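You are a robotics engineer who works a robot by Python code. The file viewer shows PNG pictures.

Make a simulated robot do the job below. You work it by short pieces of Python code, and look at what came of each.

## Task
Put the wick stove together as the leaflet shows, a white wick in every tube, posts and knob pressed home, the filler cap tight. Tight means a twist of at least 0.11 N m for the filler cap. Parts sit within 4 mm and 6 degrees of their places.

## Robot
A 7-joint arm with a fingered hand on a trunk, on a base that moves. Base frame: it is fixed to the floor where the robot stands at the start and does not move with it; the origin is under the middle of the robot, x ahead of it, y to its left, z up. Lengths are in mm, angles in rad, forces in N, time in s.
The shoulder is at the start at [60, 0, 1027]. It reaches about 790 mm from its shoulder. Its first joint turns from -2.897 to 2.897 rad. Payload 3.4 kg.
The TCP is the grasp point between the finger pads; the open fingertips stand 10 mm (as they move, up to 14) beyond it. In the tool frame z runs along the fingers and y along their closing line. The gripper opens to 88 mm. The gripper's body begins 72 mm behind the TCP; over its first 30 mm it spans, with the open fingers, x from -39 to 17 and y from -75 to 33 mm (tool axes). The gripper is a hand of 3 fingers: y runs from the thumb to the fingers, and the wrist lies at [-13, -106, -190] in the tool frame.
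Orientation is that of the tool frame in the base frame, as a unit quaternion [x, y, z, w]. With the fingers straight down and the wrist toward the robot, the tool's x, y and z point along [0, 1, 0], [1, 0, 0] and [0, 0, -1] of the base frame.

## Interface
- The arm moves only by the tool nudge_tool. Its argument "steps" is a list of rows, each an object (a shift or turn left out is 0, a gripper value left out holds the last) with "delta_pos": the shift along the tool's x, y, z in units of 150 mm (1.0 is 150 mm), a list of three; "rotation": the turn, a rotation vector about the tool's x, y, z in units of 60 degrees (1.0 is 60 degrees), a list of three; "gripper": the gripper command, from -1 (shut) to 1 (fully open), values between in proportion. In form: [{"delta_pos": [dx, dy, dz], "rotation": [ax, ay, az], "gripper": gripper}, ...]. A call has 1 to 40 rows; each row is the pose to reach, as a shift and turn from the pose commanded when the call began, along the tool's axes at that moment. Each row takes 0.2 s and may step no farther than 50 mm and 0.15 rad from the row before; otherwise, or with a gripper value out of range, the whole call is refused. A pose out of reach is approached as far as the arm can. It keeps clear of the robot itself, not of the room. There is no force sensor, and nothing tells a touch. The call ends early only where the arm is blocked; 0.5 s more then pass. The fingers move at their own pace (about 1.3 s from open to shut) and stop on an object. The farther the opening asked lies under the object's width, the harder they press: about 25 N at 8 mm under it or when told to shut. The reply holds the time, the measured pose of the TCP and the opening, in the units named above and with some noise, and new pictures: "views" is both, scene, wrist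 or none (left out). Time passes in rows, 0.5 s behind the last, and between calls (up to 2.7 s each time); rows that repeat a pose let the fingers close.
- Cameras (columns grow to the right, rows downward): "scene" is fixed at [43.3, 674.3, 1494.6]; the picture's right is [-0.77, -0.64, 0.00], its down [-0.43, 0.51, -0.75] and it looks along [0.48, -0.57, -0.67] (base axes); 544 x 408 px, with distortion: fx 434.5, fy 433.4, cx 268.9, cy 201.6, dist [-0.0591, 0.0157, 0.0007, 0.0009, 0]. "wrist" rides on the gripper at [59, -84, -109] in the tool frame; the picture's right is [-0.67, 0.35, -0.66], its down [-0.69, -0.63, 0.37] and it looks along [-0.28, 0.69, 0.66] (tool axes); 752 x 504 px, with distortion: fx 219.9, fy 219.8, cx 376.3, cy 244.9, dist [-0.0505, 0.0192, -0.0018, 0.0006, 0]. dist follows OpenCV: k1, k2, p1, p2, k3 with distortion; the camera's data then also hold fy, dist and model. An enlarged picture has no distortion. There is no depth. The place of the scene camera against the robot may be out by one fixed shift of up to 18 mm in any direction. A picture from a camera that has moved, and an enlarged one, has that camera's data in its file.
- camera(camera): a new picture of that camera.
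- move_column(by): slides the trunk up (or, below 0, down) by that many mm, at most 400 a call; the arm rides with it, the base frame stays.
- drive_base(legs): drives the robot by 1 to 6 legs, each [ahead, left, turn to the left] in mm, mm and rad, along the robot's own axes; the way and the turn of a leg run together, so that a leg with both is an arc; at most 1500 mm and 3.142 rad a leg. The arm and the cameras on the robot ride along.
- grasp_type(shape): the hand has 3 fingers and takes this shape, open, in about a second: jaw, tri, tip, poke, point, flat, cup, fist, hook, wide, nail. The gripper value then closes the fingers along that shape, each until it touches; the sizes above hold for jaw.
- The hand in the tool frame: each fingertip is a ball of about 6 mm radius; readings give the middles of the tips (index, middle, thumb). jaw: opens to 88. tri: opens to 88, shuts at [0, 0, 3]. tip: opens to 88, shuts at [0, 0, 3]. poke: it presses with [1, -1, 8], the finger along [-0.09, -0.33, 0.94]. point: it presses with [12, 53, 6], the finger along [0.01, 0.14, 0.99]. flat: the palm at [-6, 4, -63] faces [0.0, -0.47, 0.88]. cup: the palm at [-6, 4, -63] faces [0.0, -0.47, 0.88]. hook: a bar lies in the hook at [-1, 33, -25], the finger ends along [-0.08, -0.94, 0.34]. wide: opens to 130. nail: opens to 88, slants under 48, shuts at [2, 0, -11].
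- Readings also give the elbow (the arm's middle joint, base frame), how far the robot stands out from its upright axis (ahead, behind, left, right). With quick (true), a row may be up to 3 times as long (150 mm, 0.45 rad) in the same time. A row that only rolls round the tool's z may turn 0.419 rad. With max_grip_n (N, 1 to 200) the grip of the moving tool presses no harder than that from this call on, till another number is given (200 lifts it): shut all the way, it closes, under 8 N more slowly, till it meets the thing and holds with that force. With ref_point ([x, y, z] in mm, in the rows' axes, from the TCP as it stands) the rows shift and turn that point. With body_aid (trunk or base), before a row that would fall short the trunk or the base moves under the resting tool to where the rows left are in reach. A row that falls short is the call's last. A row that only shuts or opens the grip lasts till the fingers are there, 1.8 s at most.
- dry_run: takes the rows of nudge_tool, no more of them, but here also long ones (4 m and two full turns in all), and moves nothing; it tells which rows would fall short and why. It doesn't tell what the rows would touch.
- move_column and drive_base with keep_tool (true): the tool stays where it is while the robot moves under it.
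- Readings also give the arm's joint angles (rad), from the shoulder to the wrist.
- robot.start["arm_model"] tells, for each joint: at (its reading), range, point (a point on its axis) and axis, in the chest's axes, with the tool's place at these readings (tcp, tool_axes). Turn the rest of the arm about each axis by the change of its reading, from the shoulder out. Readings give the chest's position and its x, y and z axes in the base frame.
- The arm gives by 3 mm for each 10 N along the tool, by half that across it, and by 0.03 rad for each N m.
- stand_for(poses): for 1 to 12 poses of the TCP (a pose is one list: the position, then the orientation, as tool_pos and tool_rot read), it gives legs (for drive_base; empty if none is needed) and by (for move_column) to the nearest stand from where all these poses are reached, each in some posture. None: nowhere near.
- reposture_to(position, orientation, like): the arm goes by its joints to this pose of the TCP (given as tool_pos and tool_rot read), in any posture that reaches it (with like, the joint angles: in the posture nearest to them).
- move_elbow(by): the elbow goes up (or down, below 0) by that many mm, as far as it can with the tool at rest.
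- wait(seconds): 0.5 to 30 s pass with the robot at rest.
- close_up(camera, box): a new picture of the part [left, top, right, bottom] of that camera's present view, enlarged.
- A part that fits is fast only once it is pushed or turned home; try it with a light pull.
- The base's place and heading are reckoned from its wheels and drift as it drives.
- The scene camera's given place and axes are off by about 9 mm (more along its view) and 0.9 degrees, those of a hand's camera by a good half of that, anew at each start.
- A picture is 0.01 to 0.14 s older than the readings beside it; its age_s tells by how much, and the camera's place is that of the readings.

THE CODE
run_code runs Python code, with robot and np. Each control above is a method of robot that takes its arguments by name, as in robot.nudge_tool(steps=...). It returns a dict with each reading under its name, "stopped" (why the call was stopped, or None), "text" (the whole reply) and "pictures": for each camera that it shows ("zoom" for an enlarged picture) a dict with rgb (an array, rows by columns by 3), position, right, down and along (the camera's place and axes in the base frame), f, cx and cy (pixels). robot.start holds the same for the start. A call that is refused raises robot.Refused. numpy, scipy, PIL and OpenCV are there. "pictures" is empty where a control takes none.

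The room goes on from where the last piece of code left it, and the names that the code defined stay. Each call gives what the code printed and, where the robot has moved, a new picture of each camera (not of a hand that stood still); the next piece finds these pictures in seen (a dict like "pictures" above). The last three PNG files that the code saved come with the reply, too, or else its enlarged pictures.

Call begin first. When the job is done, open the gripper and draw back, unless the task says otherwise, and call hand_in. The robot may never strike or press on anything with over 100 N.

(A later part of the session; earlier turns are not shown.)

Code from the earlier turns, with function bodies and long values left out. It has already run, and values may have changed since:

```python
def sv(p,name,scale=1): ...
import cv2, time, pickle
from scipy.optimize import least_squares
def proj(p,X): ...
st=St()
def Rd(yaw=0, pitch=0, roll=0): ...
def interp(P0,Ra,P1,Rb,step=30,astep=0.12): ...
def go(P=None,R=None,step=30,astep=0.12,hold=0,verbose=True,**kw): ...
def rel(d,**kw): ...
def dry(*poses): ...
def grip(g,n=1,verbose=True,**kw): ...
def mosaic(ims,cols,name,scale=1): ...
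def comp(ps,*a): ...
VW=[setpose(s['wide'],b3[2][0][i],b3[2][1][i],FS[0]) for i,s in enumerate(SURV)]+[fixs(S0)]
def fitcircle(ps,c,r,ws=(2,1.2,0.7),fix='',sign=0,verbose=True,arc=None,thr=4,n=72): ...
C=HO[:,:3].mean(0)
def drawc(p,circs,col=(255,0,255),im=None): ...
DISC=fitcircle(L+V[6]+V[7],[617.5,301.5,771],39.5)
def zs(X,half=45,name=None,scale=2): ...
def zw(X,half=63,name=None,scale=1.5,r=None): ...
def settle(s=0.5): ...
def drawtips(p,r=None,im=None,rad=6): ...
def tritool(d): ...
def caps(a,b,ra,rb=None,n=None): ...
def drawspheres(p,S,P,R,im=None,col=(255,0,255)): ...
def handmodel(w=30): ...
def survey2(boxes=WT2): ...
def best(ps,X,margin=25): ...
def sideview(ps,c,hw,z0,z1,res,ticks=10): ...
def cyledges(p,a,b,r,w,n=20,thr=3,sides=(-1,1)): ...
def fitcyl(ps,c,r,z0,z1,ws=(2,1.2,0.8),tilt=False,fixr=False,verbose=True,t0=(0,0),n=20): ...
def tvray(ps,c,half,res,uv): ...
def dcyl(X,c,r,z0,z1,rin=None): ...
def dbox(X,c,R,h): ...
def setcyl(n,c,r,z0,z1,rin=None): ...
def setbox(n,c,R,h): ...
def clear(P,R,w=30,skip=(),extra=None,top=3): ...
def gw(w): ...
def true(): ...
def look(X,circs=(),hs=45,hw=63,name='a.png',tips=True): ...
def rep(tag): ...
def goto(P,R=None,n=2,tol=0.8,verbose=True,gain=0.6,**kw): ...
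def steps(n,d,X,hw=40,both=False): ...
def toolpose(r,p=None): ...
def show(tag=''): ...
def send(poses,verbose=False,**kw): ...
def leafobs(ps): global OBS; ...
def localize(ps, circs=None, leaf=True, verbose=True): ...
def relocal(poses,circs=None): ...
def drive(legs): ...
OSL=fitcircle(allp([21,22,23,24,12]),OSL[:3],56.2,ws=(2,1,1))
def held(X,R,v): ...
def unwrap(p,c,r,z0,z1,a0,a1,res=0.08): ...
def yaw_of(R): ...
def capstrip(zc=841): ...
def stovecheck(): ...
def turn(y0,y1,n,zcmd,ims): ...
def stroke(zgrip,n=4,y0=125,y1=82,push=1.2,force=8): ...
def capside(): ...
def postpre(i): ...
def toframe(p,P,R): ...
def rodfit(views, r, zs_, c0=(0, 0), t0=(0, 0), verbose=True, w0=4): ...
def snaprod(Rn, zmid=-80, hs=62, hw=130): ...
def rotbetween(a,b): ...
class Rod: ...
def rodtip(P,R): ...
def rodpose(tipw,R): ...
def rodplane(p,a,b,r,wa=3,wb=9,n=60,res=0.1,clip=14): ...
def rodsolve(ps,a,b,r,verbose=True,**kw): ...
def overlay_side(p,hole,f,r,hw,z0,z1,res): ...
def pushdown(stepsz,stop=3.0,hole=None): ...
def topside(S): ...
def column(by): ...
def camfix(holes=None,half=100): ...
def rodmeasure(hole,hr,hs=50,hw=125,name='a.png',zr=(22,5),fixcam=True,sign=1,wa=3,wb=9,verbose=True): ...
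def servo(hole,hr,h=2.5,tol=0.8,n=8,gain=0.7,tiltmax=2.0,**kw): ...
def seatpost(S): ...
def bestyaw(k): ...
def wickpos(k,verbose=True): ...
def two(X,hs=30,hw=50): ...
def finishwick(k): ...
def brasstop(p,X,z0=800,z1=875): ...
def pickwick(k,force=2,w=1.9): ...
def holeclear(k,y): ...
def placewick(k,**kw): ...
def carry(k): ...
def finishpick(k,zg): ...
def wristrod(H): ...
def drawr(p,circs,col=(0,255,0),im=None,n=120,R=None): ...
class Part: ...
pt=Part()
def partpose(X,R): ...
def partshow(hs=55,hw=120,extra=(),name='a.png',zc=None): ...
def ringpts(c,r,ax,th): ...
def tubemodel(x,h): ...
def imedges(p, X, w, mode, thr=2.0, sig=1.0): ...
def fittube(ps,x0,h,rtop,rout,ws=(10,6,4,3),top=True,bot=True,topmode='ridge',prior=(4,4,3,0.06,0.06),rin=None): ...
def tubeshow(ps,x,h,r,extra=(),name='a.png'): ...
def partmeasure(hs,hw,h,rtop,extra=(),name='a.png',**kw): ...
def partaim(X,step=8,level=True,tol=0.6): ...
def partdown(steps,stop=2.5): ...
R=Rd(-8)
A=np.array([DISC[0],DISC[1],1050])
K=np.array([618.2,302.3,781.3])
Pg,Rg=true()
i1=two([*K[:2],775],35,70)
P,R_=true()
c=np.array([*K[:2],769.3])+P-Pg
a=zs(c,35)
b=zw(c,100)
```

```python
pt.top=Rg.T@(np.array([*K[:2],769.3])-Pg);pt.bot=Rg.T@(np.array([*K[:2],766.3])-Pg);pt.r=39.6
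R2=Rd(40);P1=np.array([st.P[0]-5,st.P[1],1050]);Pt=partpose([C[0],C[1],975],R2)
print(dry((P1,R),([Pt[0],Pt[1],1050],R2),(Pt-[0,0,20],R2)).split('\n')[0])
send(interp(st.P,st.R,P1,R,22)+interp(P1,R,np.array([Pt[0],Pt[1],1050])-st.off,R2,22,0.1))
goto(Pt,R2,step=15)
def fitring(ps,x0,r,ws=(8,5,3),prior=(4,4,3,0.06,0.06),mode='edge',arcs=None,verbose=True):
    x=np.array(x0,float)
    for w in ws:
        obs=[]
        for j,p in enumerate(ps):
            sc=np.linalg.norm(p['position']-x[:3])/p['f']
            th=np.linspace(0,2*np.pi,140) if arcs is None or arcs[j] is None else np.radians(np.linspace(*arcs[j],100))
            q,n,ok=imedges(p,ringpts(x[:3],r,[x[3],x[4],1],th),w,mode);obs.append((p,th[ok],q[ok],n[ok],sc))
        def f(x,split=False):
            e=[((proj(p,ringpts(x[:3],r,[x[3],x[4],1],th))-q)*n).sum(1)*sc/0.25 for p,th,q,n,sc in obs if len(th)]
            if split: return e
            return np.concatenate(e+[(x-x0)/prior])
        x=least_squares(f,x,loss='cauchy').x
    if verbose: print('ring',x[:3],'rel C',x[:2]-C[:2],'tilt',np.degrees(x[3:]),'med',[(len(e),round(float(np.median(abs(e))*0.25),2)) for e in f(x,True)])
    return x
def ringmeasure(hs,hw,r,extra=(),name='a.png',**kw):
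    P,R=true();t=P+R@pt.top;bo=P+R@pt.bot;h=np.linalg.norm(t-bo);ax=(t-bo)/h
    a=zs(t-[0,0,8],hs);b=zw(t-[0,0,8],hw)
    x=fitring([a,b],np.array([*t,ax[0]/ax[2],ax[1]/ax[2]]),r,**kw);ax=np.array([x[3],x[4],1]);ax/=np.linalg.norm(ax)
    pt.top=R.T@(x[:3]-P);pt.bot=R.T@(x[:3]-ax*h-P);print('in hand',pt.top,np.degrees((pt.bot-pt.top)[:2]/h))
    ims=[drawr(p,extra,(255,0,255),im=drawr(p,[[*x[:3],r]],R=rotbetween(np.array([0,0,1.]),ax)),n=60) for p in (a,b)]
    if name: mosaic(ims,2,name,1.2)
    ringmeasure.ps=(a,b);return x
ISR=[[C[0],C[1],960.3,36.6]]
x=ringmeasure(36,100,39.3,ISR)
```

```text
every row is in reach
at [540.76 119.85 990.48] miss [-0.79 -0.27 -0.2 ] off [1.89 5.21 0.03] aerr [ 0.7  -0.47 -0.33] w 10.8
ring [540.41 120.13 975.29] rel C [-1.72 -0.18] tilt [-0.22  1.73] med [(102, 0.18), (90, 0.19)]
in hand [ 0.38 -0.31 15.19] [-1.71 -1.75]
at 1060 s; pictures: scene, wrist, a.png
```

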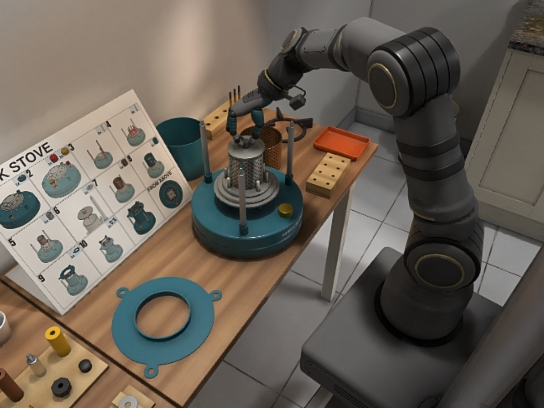

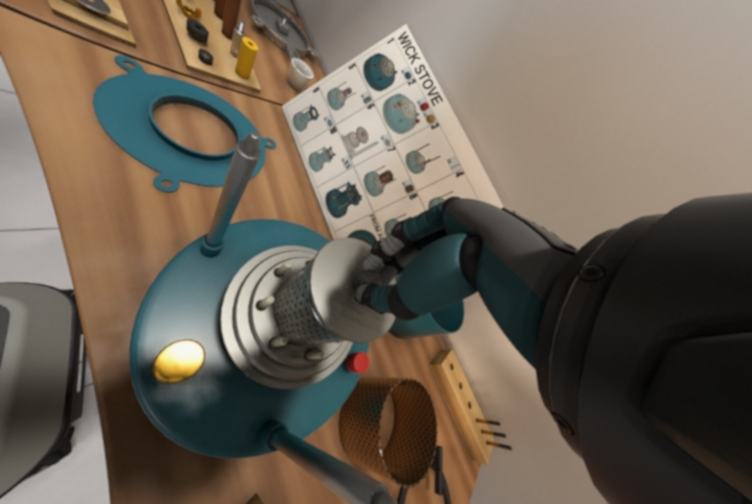

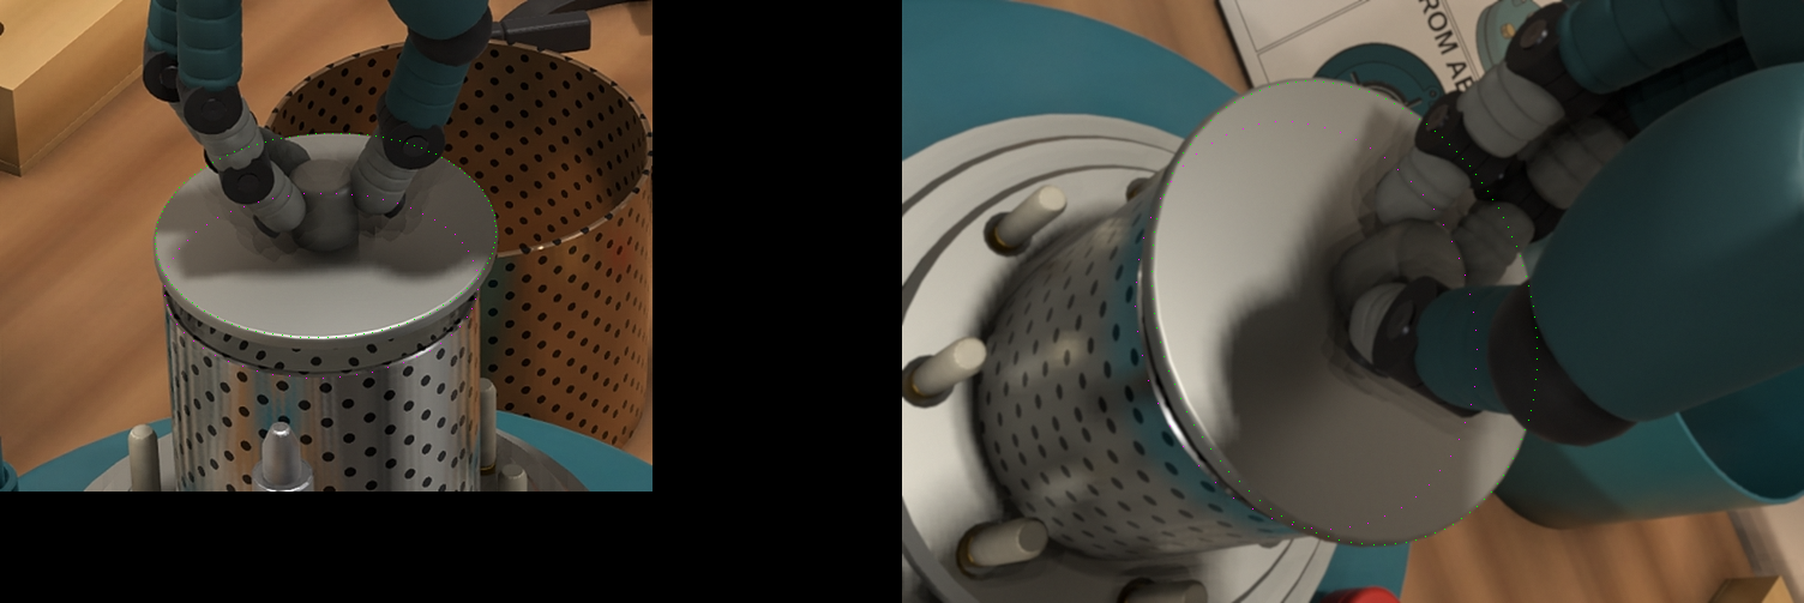

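```python
partaim([542.3,120.0,968.5])
x=ringmeasure(36,100,39.3,ISR,name='b.png')
e=np.array([542.3,120.0])-x[:2];e=np.where(abs(e)>0.5,e,0)*0.7
partdown([[e[0],e[1],-3],3,2.5],stop=2)
x=ringmeasure(36,100,39.3,ISR)
```

```text
ring [542.41 119.68 971.76] rel C [ 0.29 -0.63] tilt [0.06 0.38] med [(123, 0.13), (86, 0.29)]
in hand [ 0.31 -0.18 14.77] [-2.04 -1.87]
bottom [543.43 120.06 964.92] dev [ 1.79  4.88 -1.98] 10.8 [[8.0, 10.2, 3.0], [-8.5, 8.9, 2.3], [0.1, -12.4, 2.2]]
bottom [542.39 120.3  962.15] dev [ 0.75  5.13 -1.75] 10.8 [[8.0, 10.2, 3.0], [-8.5, 8.9, 2.3], [0.1, -12.4, 2.2]]
bottom [543.22 120.37 960.86] dev [ 1.55  5.18 -0.53] 10.9 [[7.7, 9.2, 2.2], [-8.5, 8.9, 2.3], [0.1, -12.4, 2.2]]
ring [543.28 119.8  963.24] rel C [ 1.16 -0.51] tilt [-0.34  0.16] med [(124, 0.11), (63, 0.15)]
in hand [-0.19 -0.51 15.36] [-2.07 -1.57]
at 1063 s; pictures: scene, wrist, b.png, a.png
```

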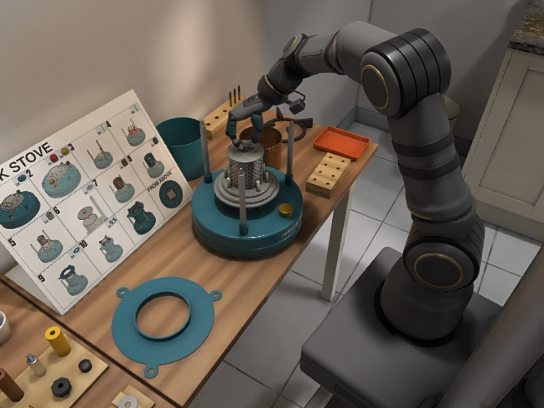

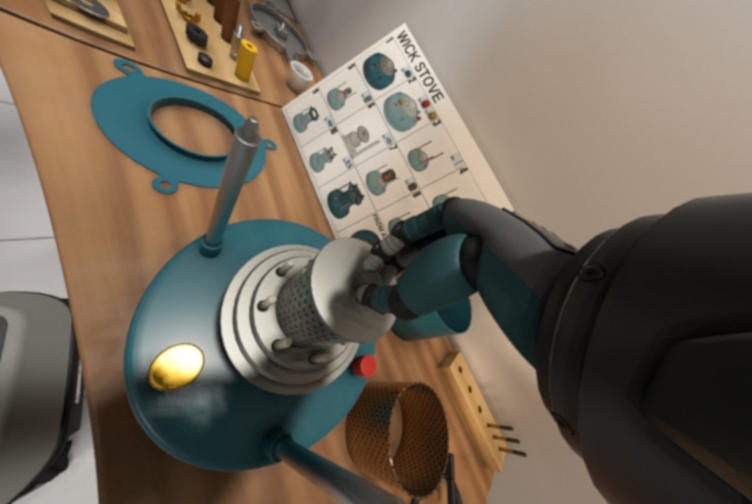

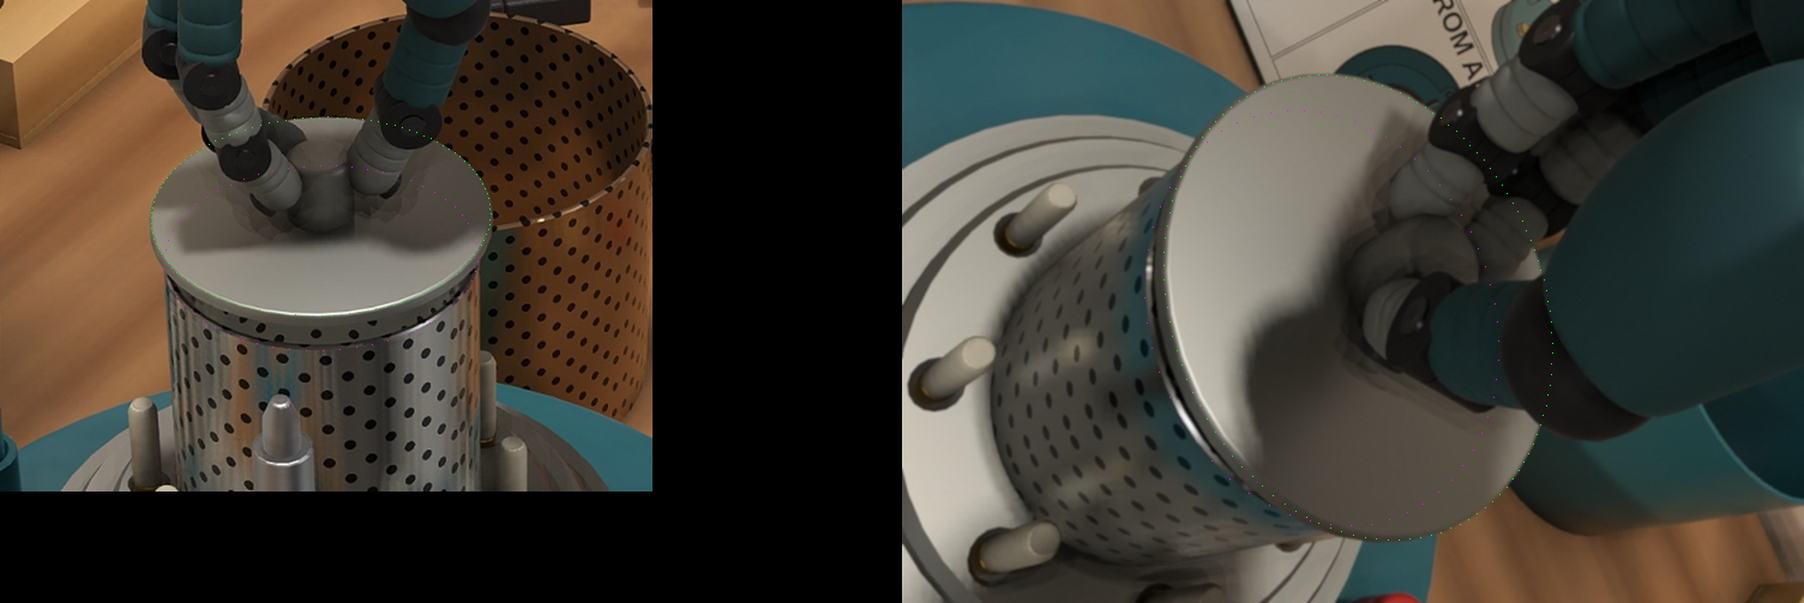

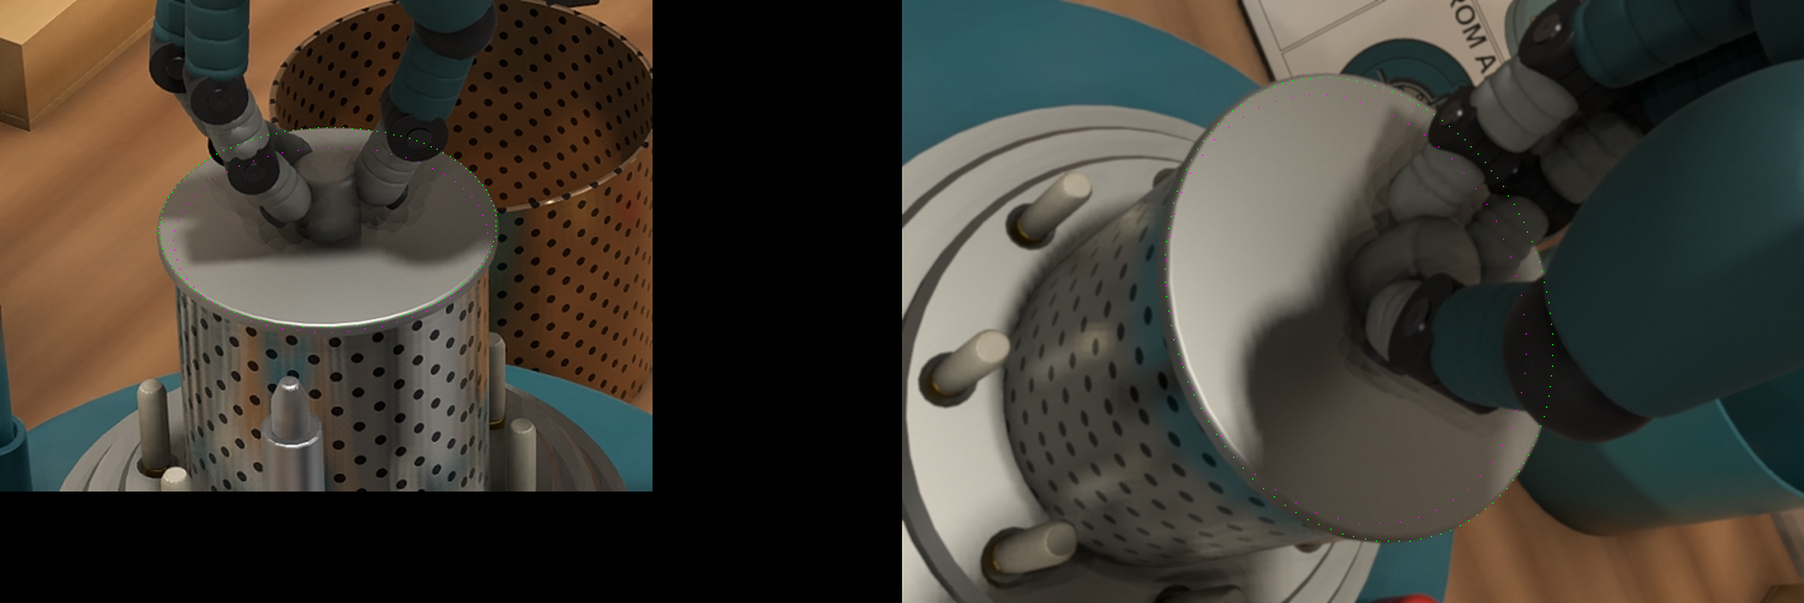

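```python
grip(gw(28),verbose=False);rel([0,0,25],step=8,verbose=False);go([st.P[0],st.P[1],1060],verbose=False);settle()
a=zs([C[0],C[1],950],40);b=zw([C[0],C[1],955],70)
x=fitring([a,b],np.array([C[0],C[1],963.3,0,0]),39.3)
mosaic([drawr(p,[[*x[:3],39.3]]) for p in (a,b)],2,'a.png',1.2)
setcyl('disc',C,39.6,960,963.5);setcyl('disck',C,8,963,980)
```

```text
ring [543.23 119.83 963.22] rel C [ 1.11 -0.48] tilt [-0.49  0.03] med [(133, 0.14), (94, 0.2)]
at 1067 s; pictures: scene, wrist, a.png
```

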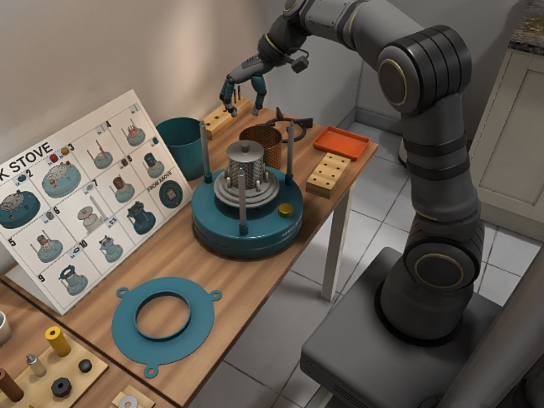

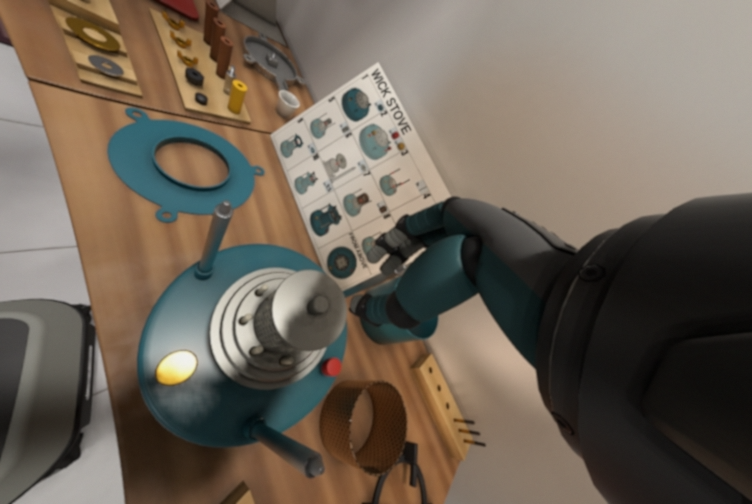

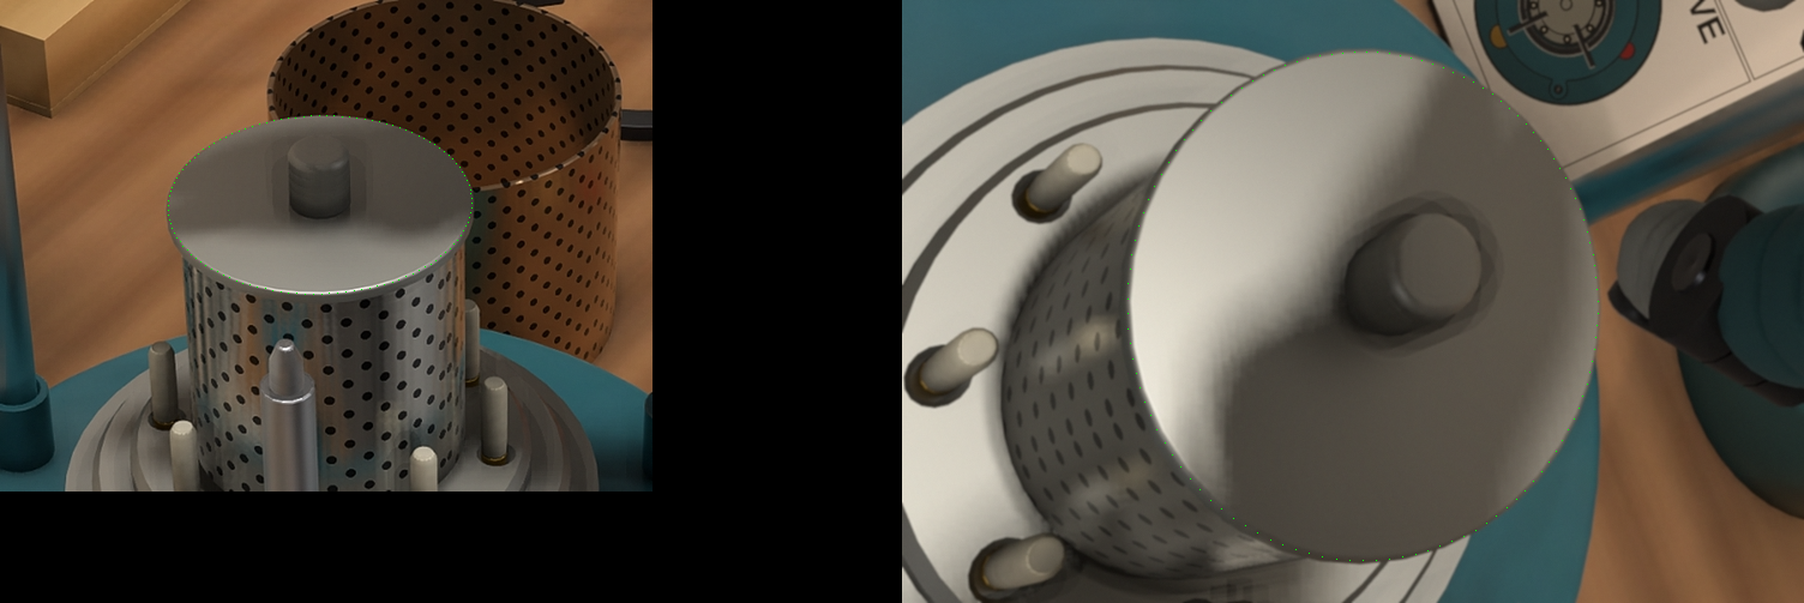

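```python
go([520,140,1090],Rd(42,0,0),verbose=False)
st.r=robot.grasp_type(shape='wide');st.g=1;settle()
def gww(w): return float(np.clip(w/65-1,-1,1))
def handside(x0=3,res=0.25):
    P,R=true();p=zs(P+R@np.array([0,0,-30]),62)
    im=comp([p],P+R@np.array([x0,95,-85]),-R[:,1],R[:,2],190,105,res)
    for y in range(-90,91,10):
        u=int(round((95-y)/res));cv2.line(im,(u,im.shape[0]-6),(u,im.shape[0]),(255,255,0),1);cv2.putText(im,str(y),(u-9,im.shape[0]-9),0,0.3,(255,255,0),1)
        for z in range(-80,11,10): cv2.circle(im,(u,int(round((z+85)/res))),0,(0,255,0),-1)
    for z in range(-80,11,10): cv2.putText(im,str(z),(1,int(round((z+85)/res))+3),0,0.3,(255,255,0),1)
    return im
ims=[]
for w in (130,118,106,94):
    grip(gww(w),max_grip_n=10,verbose=False);settle();print(w,st.r['width'],st.r['fingertips']);ims.append(handside())
mosaic(ims,2,'a.png',1.15)
```

```text
130 129.7 [[5.4, 69.9, -12.5], [-8.9, 71.0, -11.3], [0.6, -71.3, -12.8]]
118 119.9 [[4.8, 64.0, -6.4], [-8.7, 65.0, -6.5], [0.3, -65.8, -7.8]]
106 104.4 [[4.7, 58.1, -3.4], [-9.0, 58.7, -2.2], [0.0, -60.1, -3.4]]
94 94.6 [[5.5, 52.7, 0.9], [-8.6, 53.5, 2.4], [-0.6, -53.7, -0.6]]
at 1075 s; pictures: scene, wrist, a.png
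```

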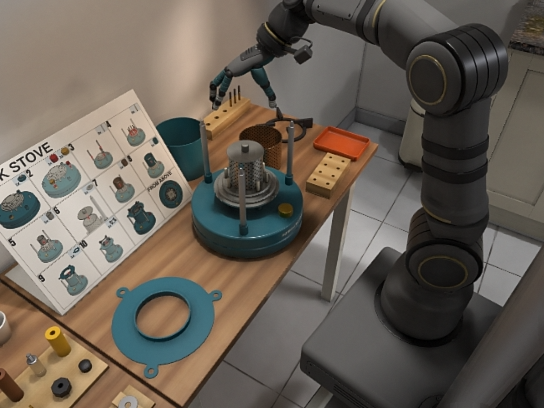

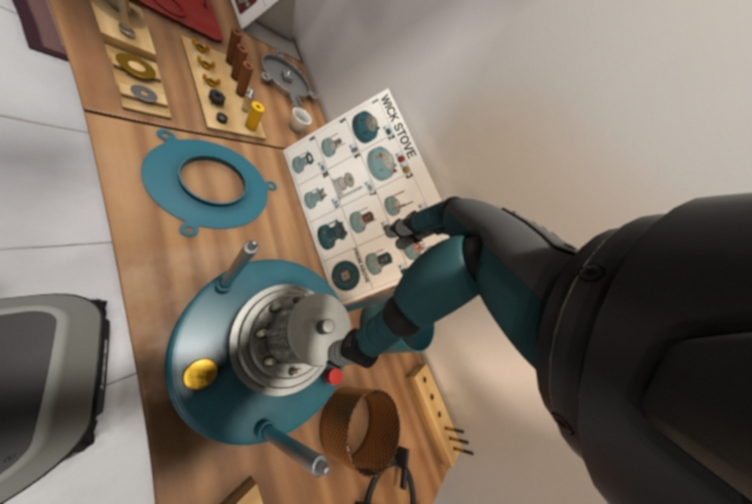

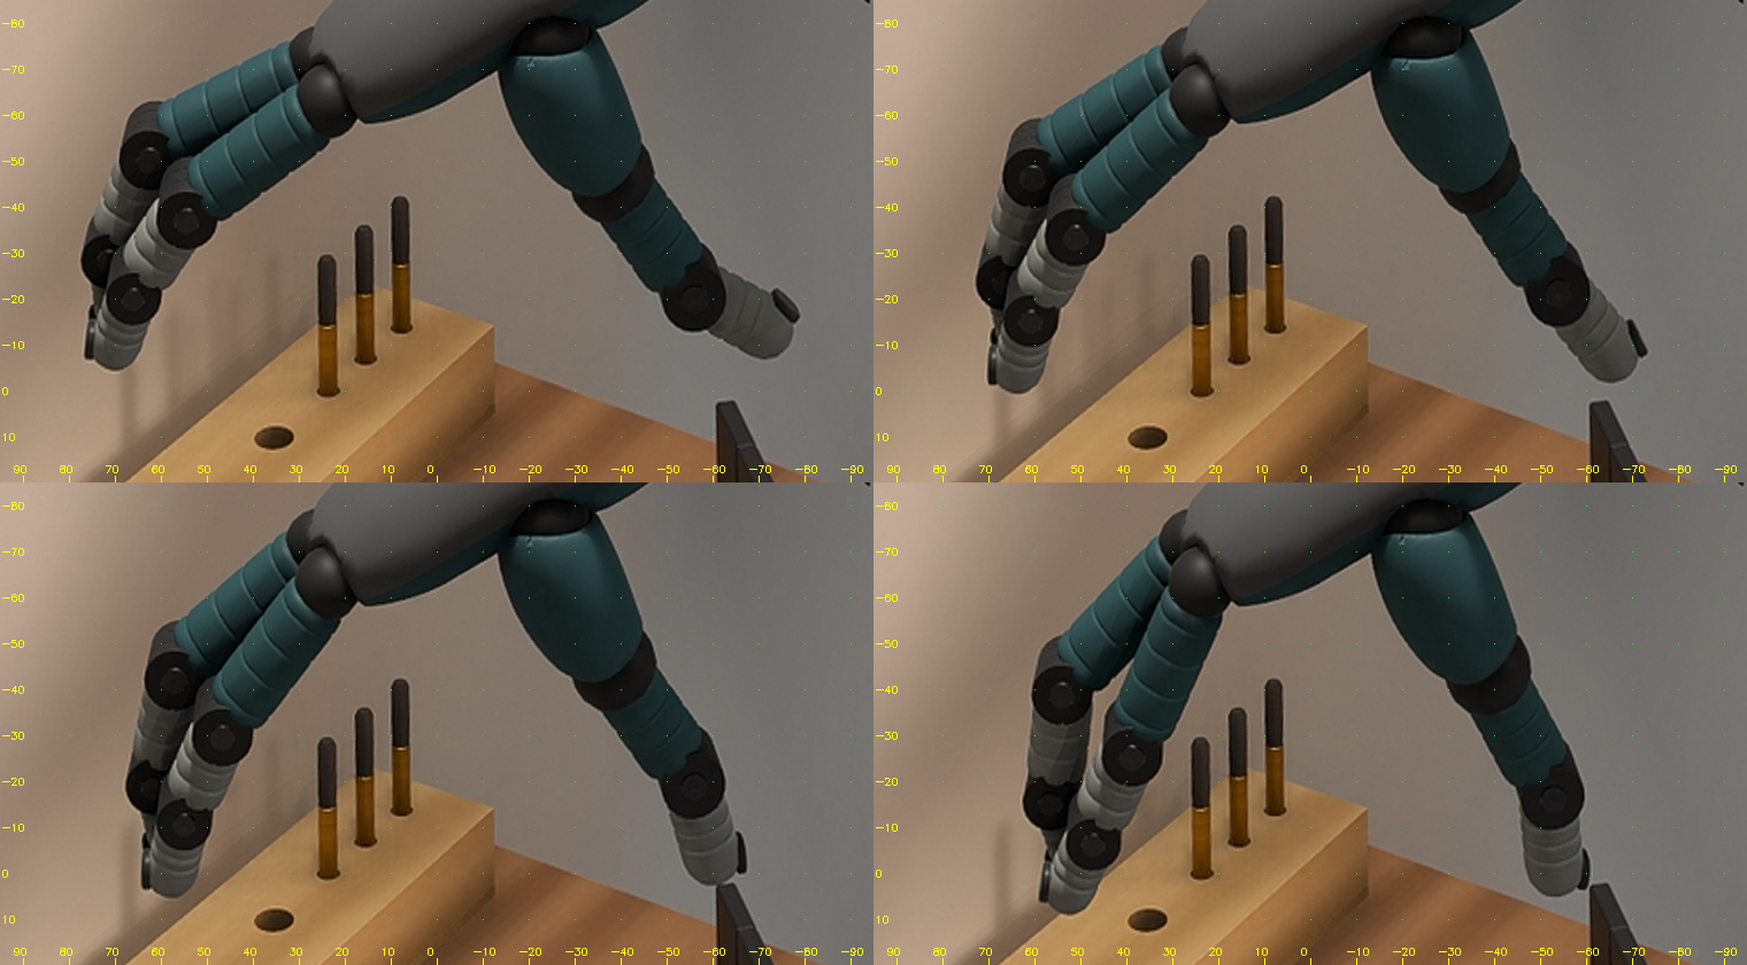

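```python
drive([[0,-205,0]]);drive([[112,0,0]])
relocal([([560,130,1060],Rd(20)),([570,190,1060],Rd(35))])
sv(VW[-1]['rgb'],'a.png',1);print(st.r['text'])
```

```text
None [40.0, -33.1, 0.009]
after drive t 1077.7 P [ 522.    -61.44 1090.07] dev [0.58 4.09 0.58] aerr [ 0.67 -0.27 -0.38] w 94.6 stop None
None [150.6, -30.3, 0.007]
after drive t 1079.8 P [ 632.5   -61.26 1090.  ] dev [0.58 4.09 0.58] aerr [ 0.67 -0.27 -0.38] w 94.6 stop None
view 38
loc [ 0.33 -1.27  0.23 -0.    0.01 -0.09] nleaf 98 nedge 118 med 0.47
view 39
loc [ 0.48 -1.87  0.03 -0.05  0.05 -0.11] nleaf 81 nedge 70 med 0.46
dth [-0.09 -0.11] res [[-0.05  0.3   0.1 ]
 [ 0.05 -0.3  -0.1 ]]
relocal t 1084.1 P [ 572.58  193.1  1063.78] dev [2.14 4.87 3.65] aerr [ 0.66 -0.56 -0.51] w 94.6 stop None
t: 1084.1
tool_pos: [572.7, 192.5, 1063.9]
tool_rot: [0.466, 0.885, 0.007, 0.002]
width: 94.6
shape: wide
fingertips: [[5.5, 52.7, 0.9], [-8.6, 53.5, 2.4], [-0.6, -53.7, -0.6]]
joint angles: [-0.557, -0.103, -0.07, 1.913, 0.108, 0.677, -0.175]
elbow: [218.8, -28.4, 1290.6]
trunk travel left (down, up): [-503.0, 87.0]
robot x, y, heading: [150.5, -30.3, 0.007]
stands out: [486.0, 279.0, 270.0, 269.0]
chest position: [148.8, -29.4, 1028.9]
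chest axes: [[1.0, 0.0036, 0.0005], [-0.0036, 1.0, -0.0008], [-0.0005, 0.0008, 1.0]]
at 1084 s; pictures: scene, wrist, a.png
```

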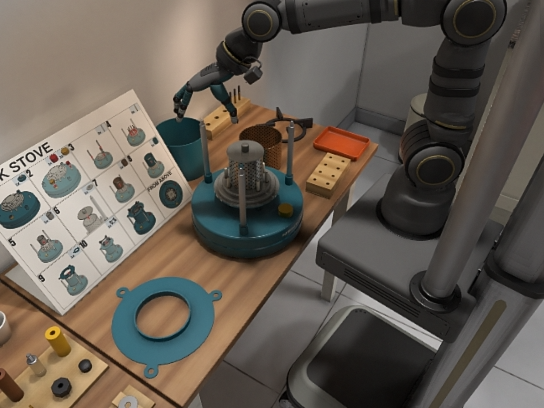

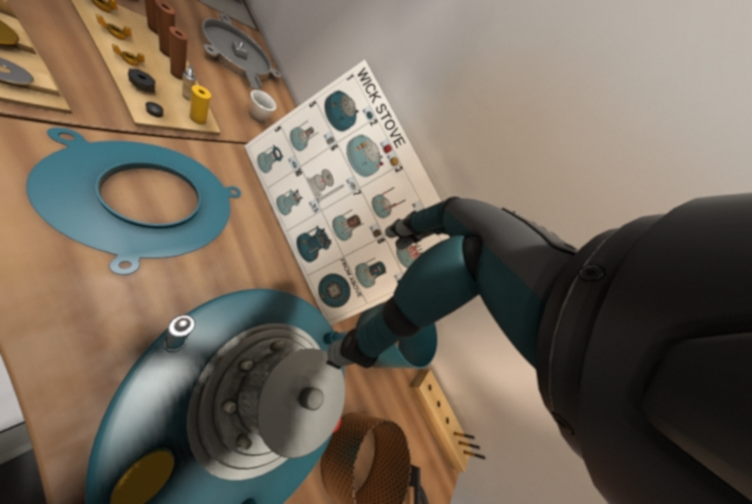

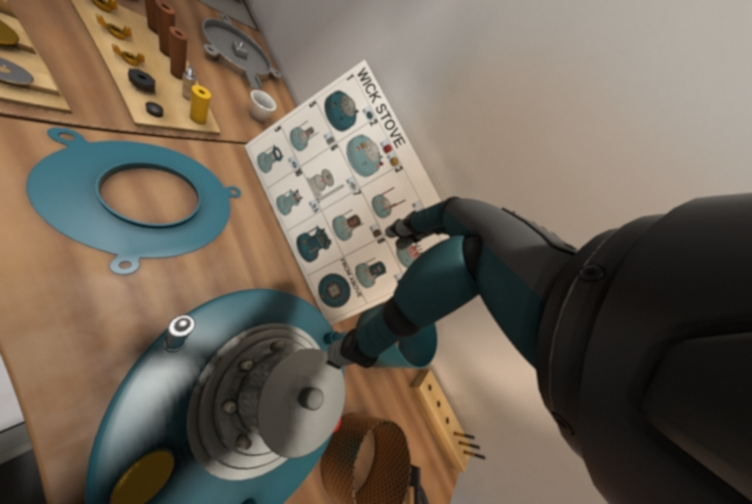

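```python
R=Rd(35)
for z in (842,900,1000): print(clear([OSL[0],OSL[1],z],R,130,skip=('osl',)))
print(dry(([OSL[0],OSL[1],1060],R),([OSL[0],OSL[1],840],R),([OSL[0],OSL[1],1105],R),([C[0],C[1],1105],R),([C[0],C[1],960],R)).split('\n')[0])
go([OSL[0],OSL[1],1060],R,verbose=False)
goto([OSL[0],OSL[1],900],R,step=22)
a=zs([OSL[0],OSL[1],825],45);b=zw([OSL[0],OSL[1],825],110)
x=fittube([a,b],np.array([OSL[0],OSL[1],760,0,0]),90,56.3,57,ws=(8,5,3),prior=(4,4,0.3,0.005,0.005));tubeshow([a,b],x,90,57)
for p in (a,b): fitcircle([p],[*x[:2],850],57,ws=(1.5,1),fix='z')
```

```text
[(55.1, 'cas'), (72.5, 'P2'), (72.5, 'table')]
[(62.3, 'cas'), (74.4, 'P2'), (108.9, 'tank')]
[(130.0, 'P2'), (133.0, 'cas'), (154.1, 'P0')]
every row is in reach
at [660.49 -68.43 900.99] miss [-0.13  0.42  0.99] off [1.51 4.88 0.54] aerr [ 0.68 -0.54 -0.54] w 94.6
tube [659.42 -68.85 762.61] rel C [ 117.29 -189.16] tilt [ 0.27 -0.07] med [(103, 0.68), (37, 0.7), (105, 0.21), (69, 0.17)]
circle [660.01 -69.27 850.    57.09] n 55 med 0.27
circle [660.44 -69.51 850.    57.31] n 50 med 0.18
at 1090 s; pictures: scene, wrist, a.png
```

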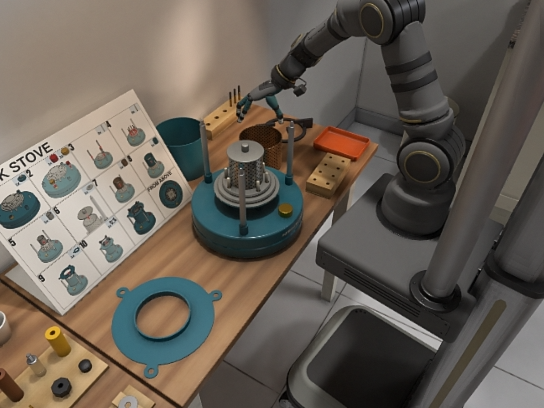

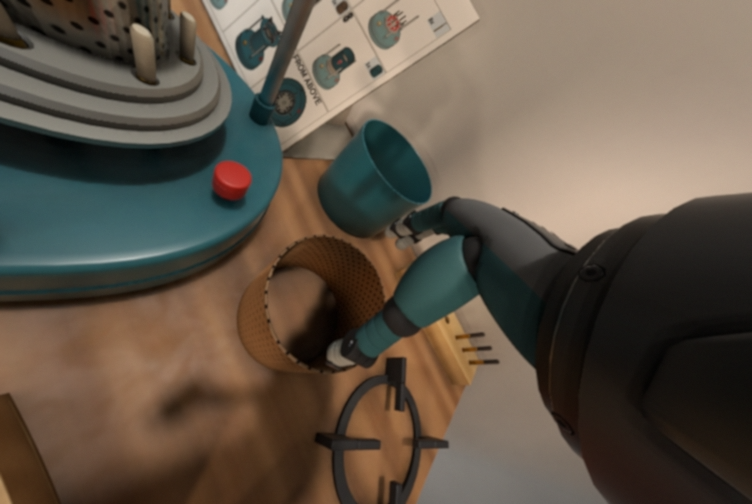

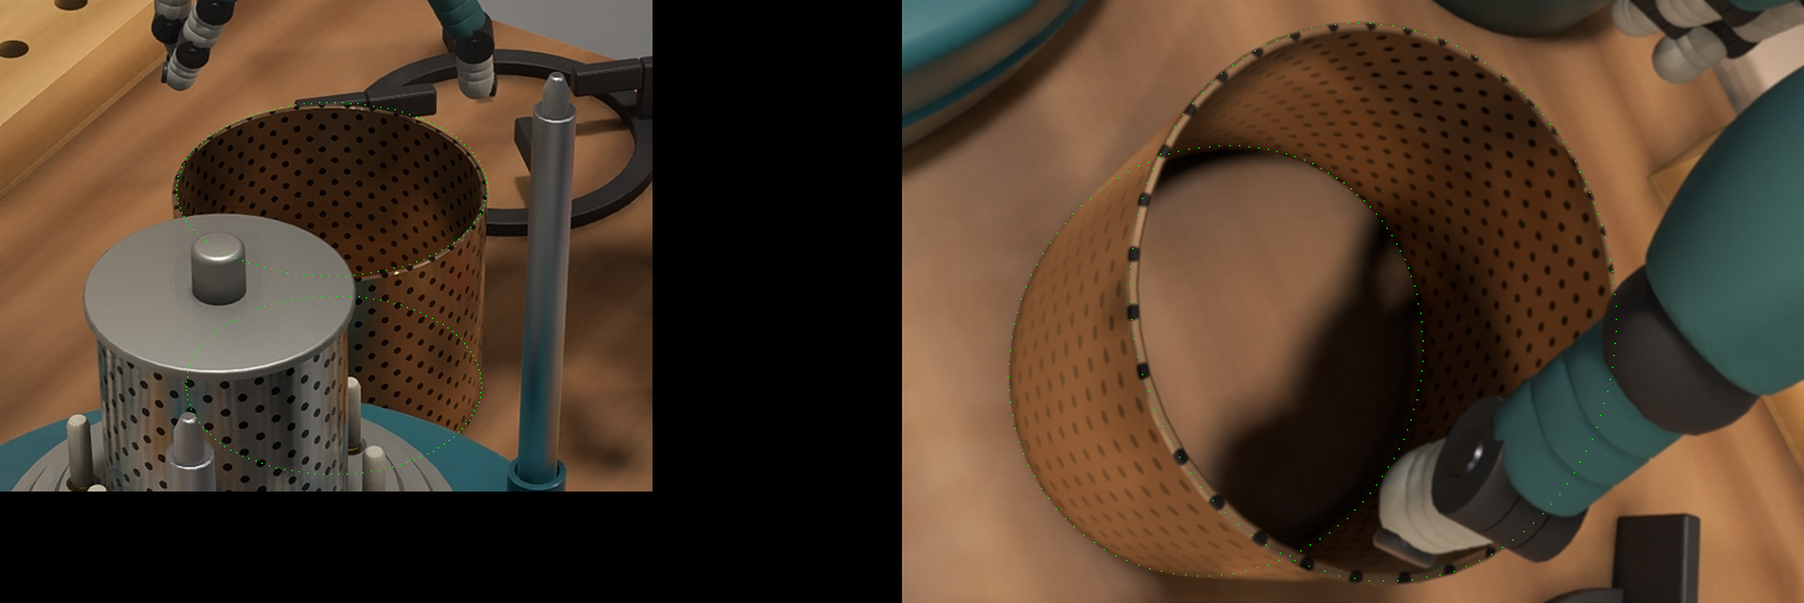

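```python
OSL=np.array([660.3,-69.3,850,57.4])
grip(gww(70),verbose=False)
T=np.array([OSL[0],OSL[1],841.5])-R@np.array([-1,1,0])
goto(T+[0,0,25],R,step=12);goto(T,R,step=6)
ims=[]
for w in (80,85,90,96):
    grip(gww(w),n=3,verbose=False);settle();print(w,st.r['width'],st.r['fingertips'],true()[0]-st.P)
a=zs([OSL[0],OSL[1],850],45);b=zw([OSL[0],OSL[1],835],140)
mosaic([drawr(p,[OSL]) for p in (a,b)],2,'a.png',1.2)
```

```text
at [658.35 -68.9  867.44] miss [-0.56  0.16  0.94] off [1.54 5.45 0.72] aerr [ 0.65 -0.52 -0.55] w 69.8
at [659.31 -69.31 842.01] miss [ 0.41 -0.25  0.51] off [2.05 5.93 0.35] aerr [ 0.69 -0.49 -0.54] w 69.8
80 79.6 [[5.1, 45.8, 2.6], [-9.5, 45.6, 2.7], [0.0, -45.9, 2.1]] [ 2.57  6.74 -0.03]
85 95.1 [[4.4, 37.7, 4.7], [-9.3, 43.1, 4.6], [1.0, -48.4, 0.8]] [ 2.57  6.74 -0.03]
90 96.9 [[5.2, 38.9, 4.7], [-9.3, 44.8, 4.1], [1.0, -47.8, -0.2]] [2.63 6.28 0.01]
96 87.9 [[3.8, 49.9, 1.8], [-8.2, 49.8, 3.0], [0.2, -46.7, 1.6]] [2.73 6.71 0.84]
at 1105 s; pictures: scene, wrist, a.png
```

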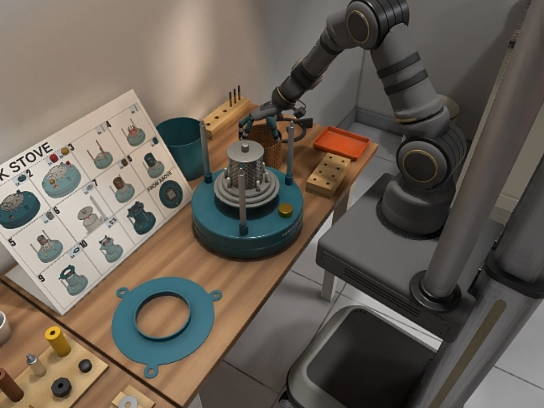

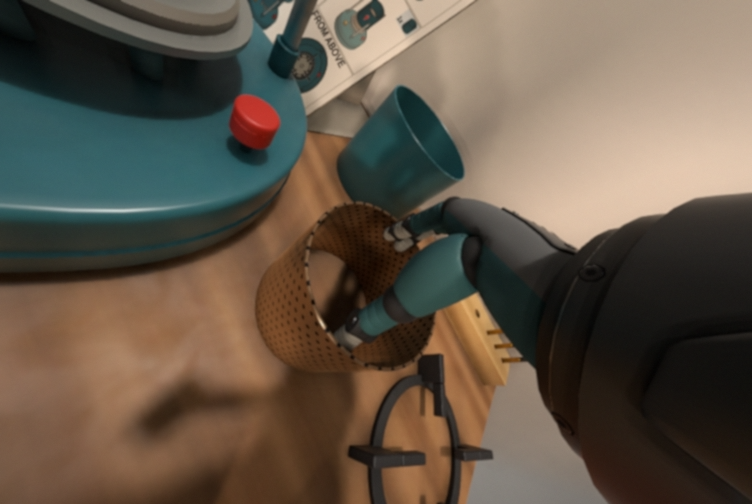

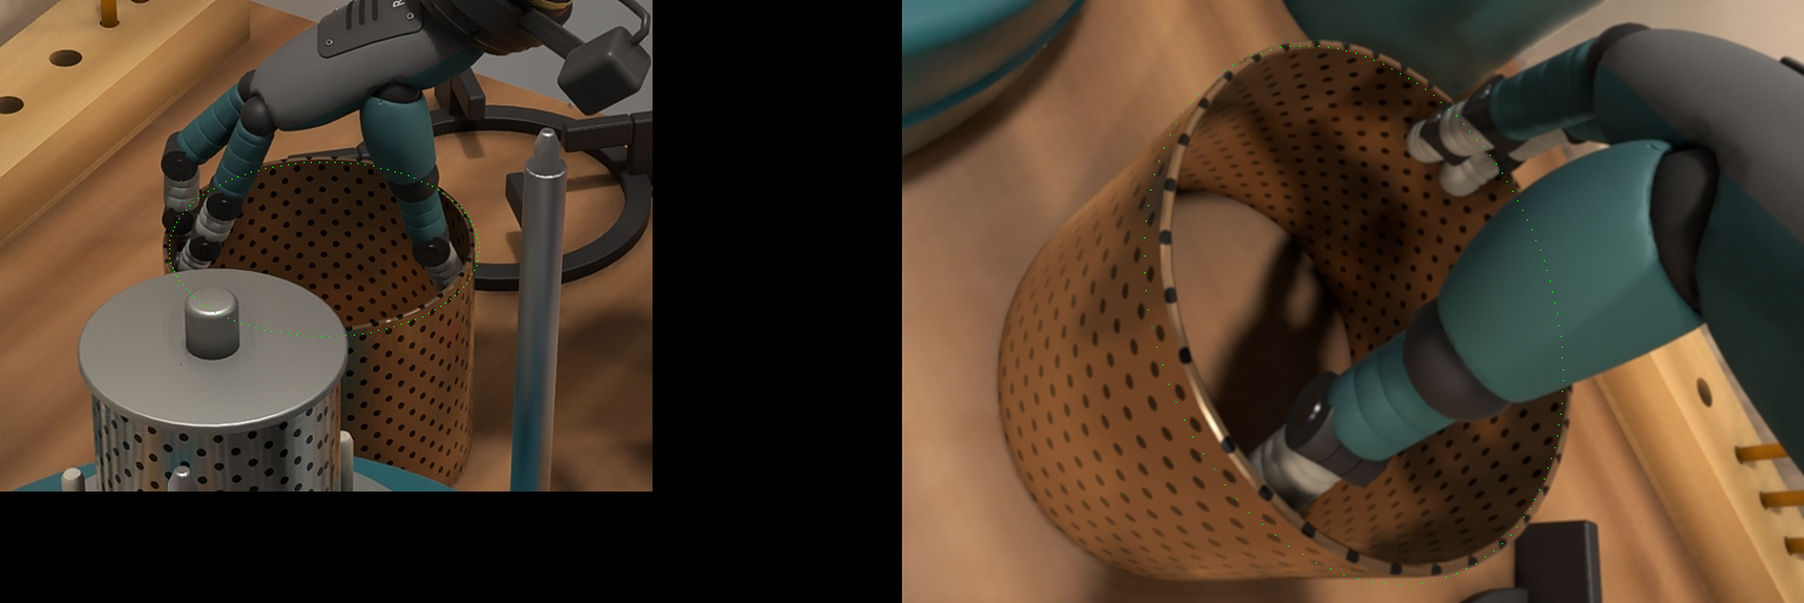

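```python
for i in range(6):
    settle(0.7);print(st.r['width'],st.r['fingertips'],true()[0]-st.P)
sv(handside(),'a.png',1.5)
```

```text
85.8 [[4.7, 52.0, 0.4], [-8.6, 52.2, 1.5], [-0.1, -45.6, 3.4]] [2.23 6.35 0.65]
86.2 [[4.7, 52.0, 0.4], [-8.6, 52.2, 1.5], [-0.1, -45.6, 3.4]] [1.83 5.82 0.08]
86.0 [[4.7, 52.0, 0.4], [-8.9, 53.5, 1.8], [-0.1, -45.6, 3.4]] [1.87 5.77 0.  ]
85.6 [[4.7, 52.0, 0.4], [-8.9, 53.5, 1.8], [1.5, -44.7, 2.0]] [1.82 5.77 0.05]
85.6 [[4.7, 52.0, 0.4], [-8.9, 53.5, 1.8], [1.5, -44.7, 2.0]] [1.78 5.82 0.08]
85.7 [[4.7, 52.0, 0.4], [-8.9, 53.5, 1.8], [1.5, -44.7, 2.0]] [1.77 5.82 0.  ]
at 1111 s; pictures: scene, wrist, a.png
```

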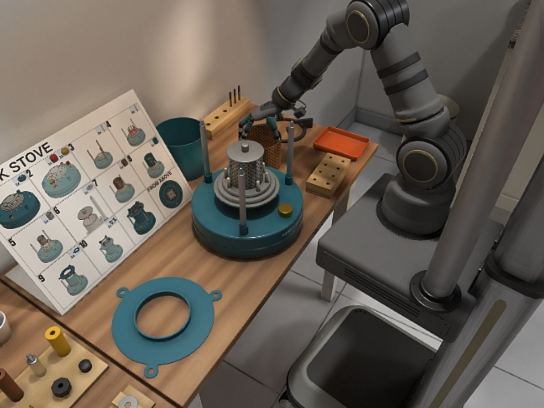

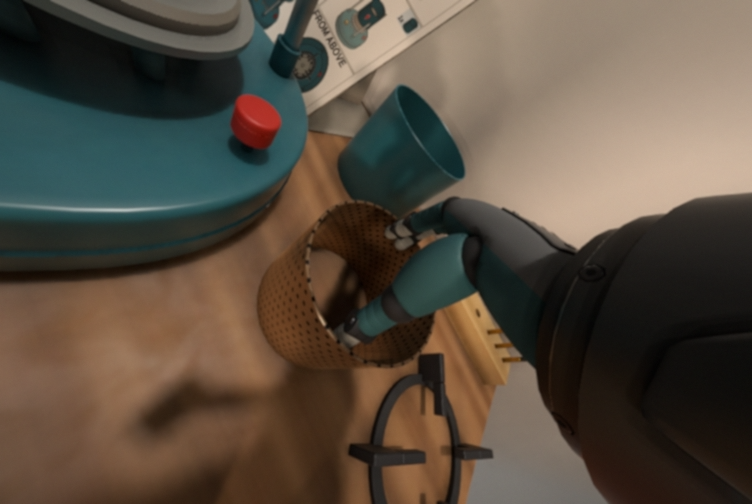

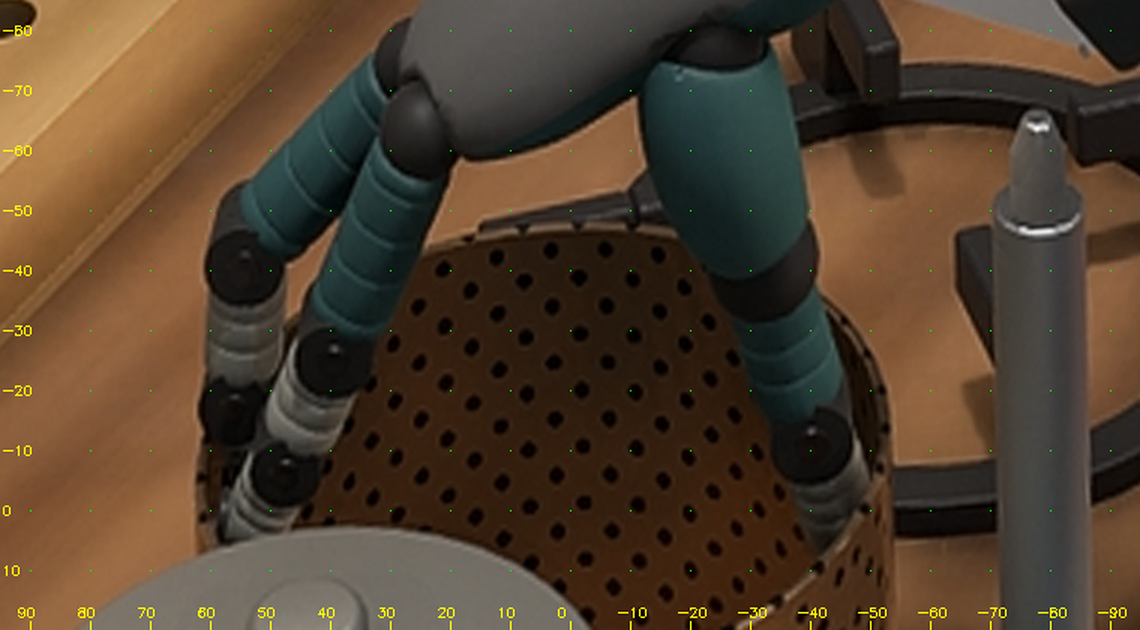

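```python
Pg,Rg=true()
a=zs([OSL[0],OSL[1],835],45);b=zw([OSL[0],OSL[1],835],140)
c0=Pg+Rg@np.array([-1.5,4,0])
x0=fittube([a,b],np.array([c0[0],c0[1],760,0,0]),90,56.6,57.4,ws=(10,6,3),prior=(4,4,0.3,0.01,0.01))
bo,tp,ax=tubemodel(x0,90);pt.top=Rg.T@(tp-Pg);pt.bot=Rg.T@(bo-Pg);pt.r=57.4;print(pt.top,pt.bot);tubeshow([a,b],x0,90,57.4,name='b.png')
rel([0,0,10],step=4,verbose=False)
for i in range(3):
    x=partmeasure(45,140,90,56.6,ws=(10,6,3));print(st.r['width'],st.r['fingertips'],true()[0]-st.P);settle(3)
```

```text
tube [662.88 -70.11 761.59] rel C [ 120.75 -190.42] tilt [0.58 0.49] med [(87, 0.65), (27, 0.59), (98, 0.37), (70, 0.24)]
[-2.48  4.82 -9.47] [-3.03  2.01 80.49]
tube [663.22 -70.19 768.77] rel C [ 121.09 -190.5 ] tilt [0.87 0.95] med [(96, 0.45), (38, 0.48), (104, 0.38), (29, 0.24)]
in hand top [-1.89  4.16 -7.35] bot [-2.95  1.   82.59]
86.8 [[4.7, 52.0, 0.4], [-9.6, 53.8, 1.3], [-1.1, -45.8, 2.2]] [ 3.39  6.32 -0.69]
tube [664.47 -76.93 768.62] rel C [ 122.34 -197.24] tilt [0.16 4.81] med [(88, 0.63), (32, 0.5), (107, 0.33), (39, 0.58)]
in hand top [-2.54  3.87 -6.92] bot [-9.22 -1.79 82.66]
88.1 [[4.7, 52.0, 0.4], [-9.6, 53.8, 1.3], [-1.4, -47.2, 1.6]] [ 3.39  6.32 -0.69]
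tube [661.93 -78.97 770.01] rel C [ 119.8  -199.28] tilt [0.69 6.7 ] med [(85, 0.46), (37, 0.69), (115, 0.37), (61, 0.2)]
in hand top [-0.85  2.97 -8.01] bot [-9.46 -5.02 81.22]
88.2 [[4.7, 52.0, 0.4], [-8.8, 52.6, 1.0], [-1.4, -47.2, 1.6]] [ 3.39  6.32 -0.69]
at 1126 s; pictures: scene, wrist, b.png, a.png
```

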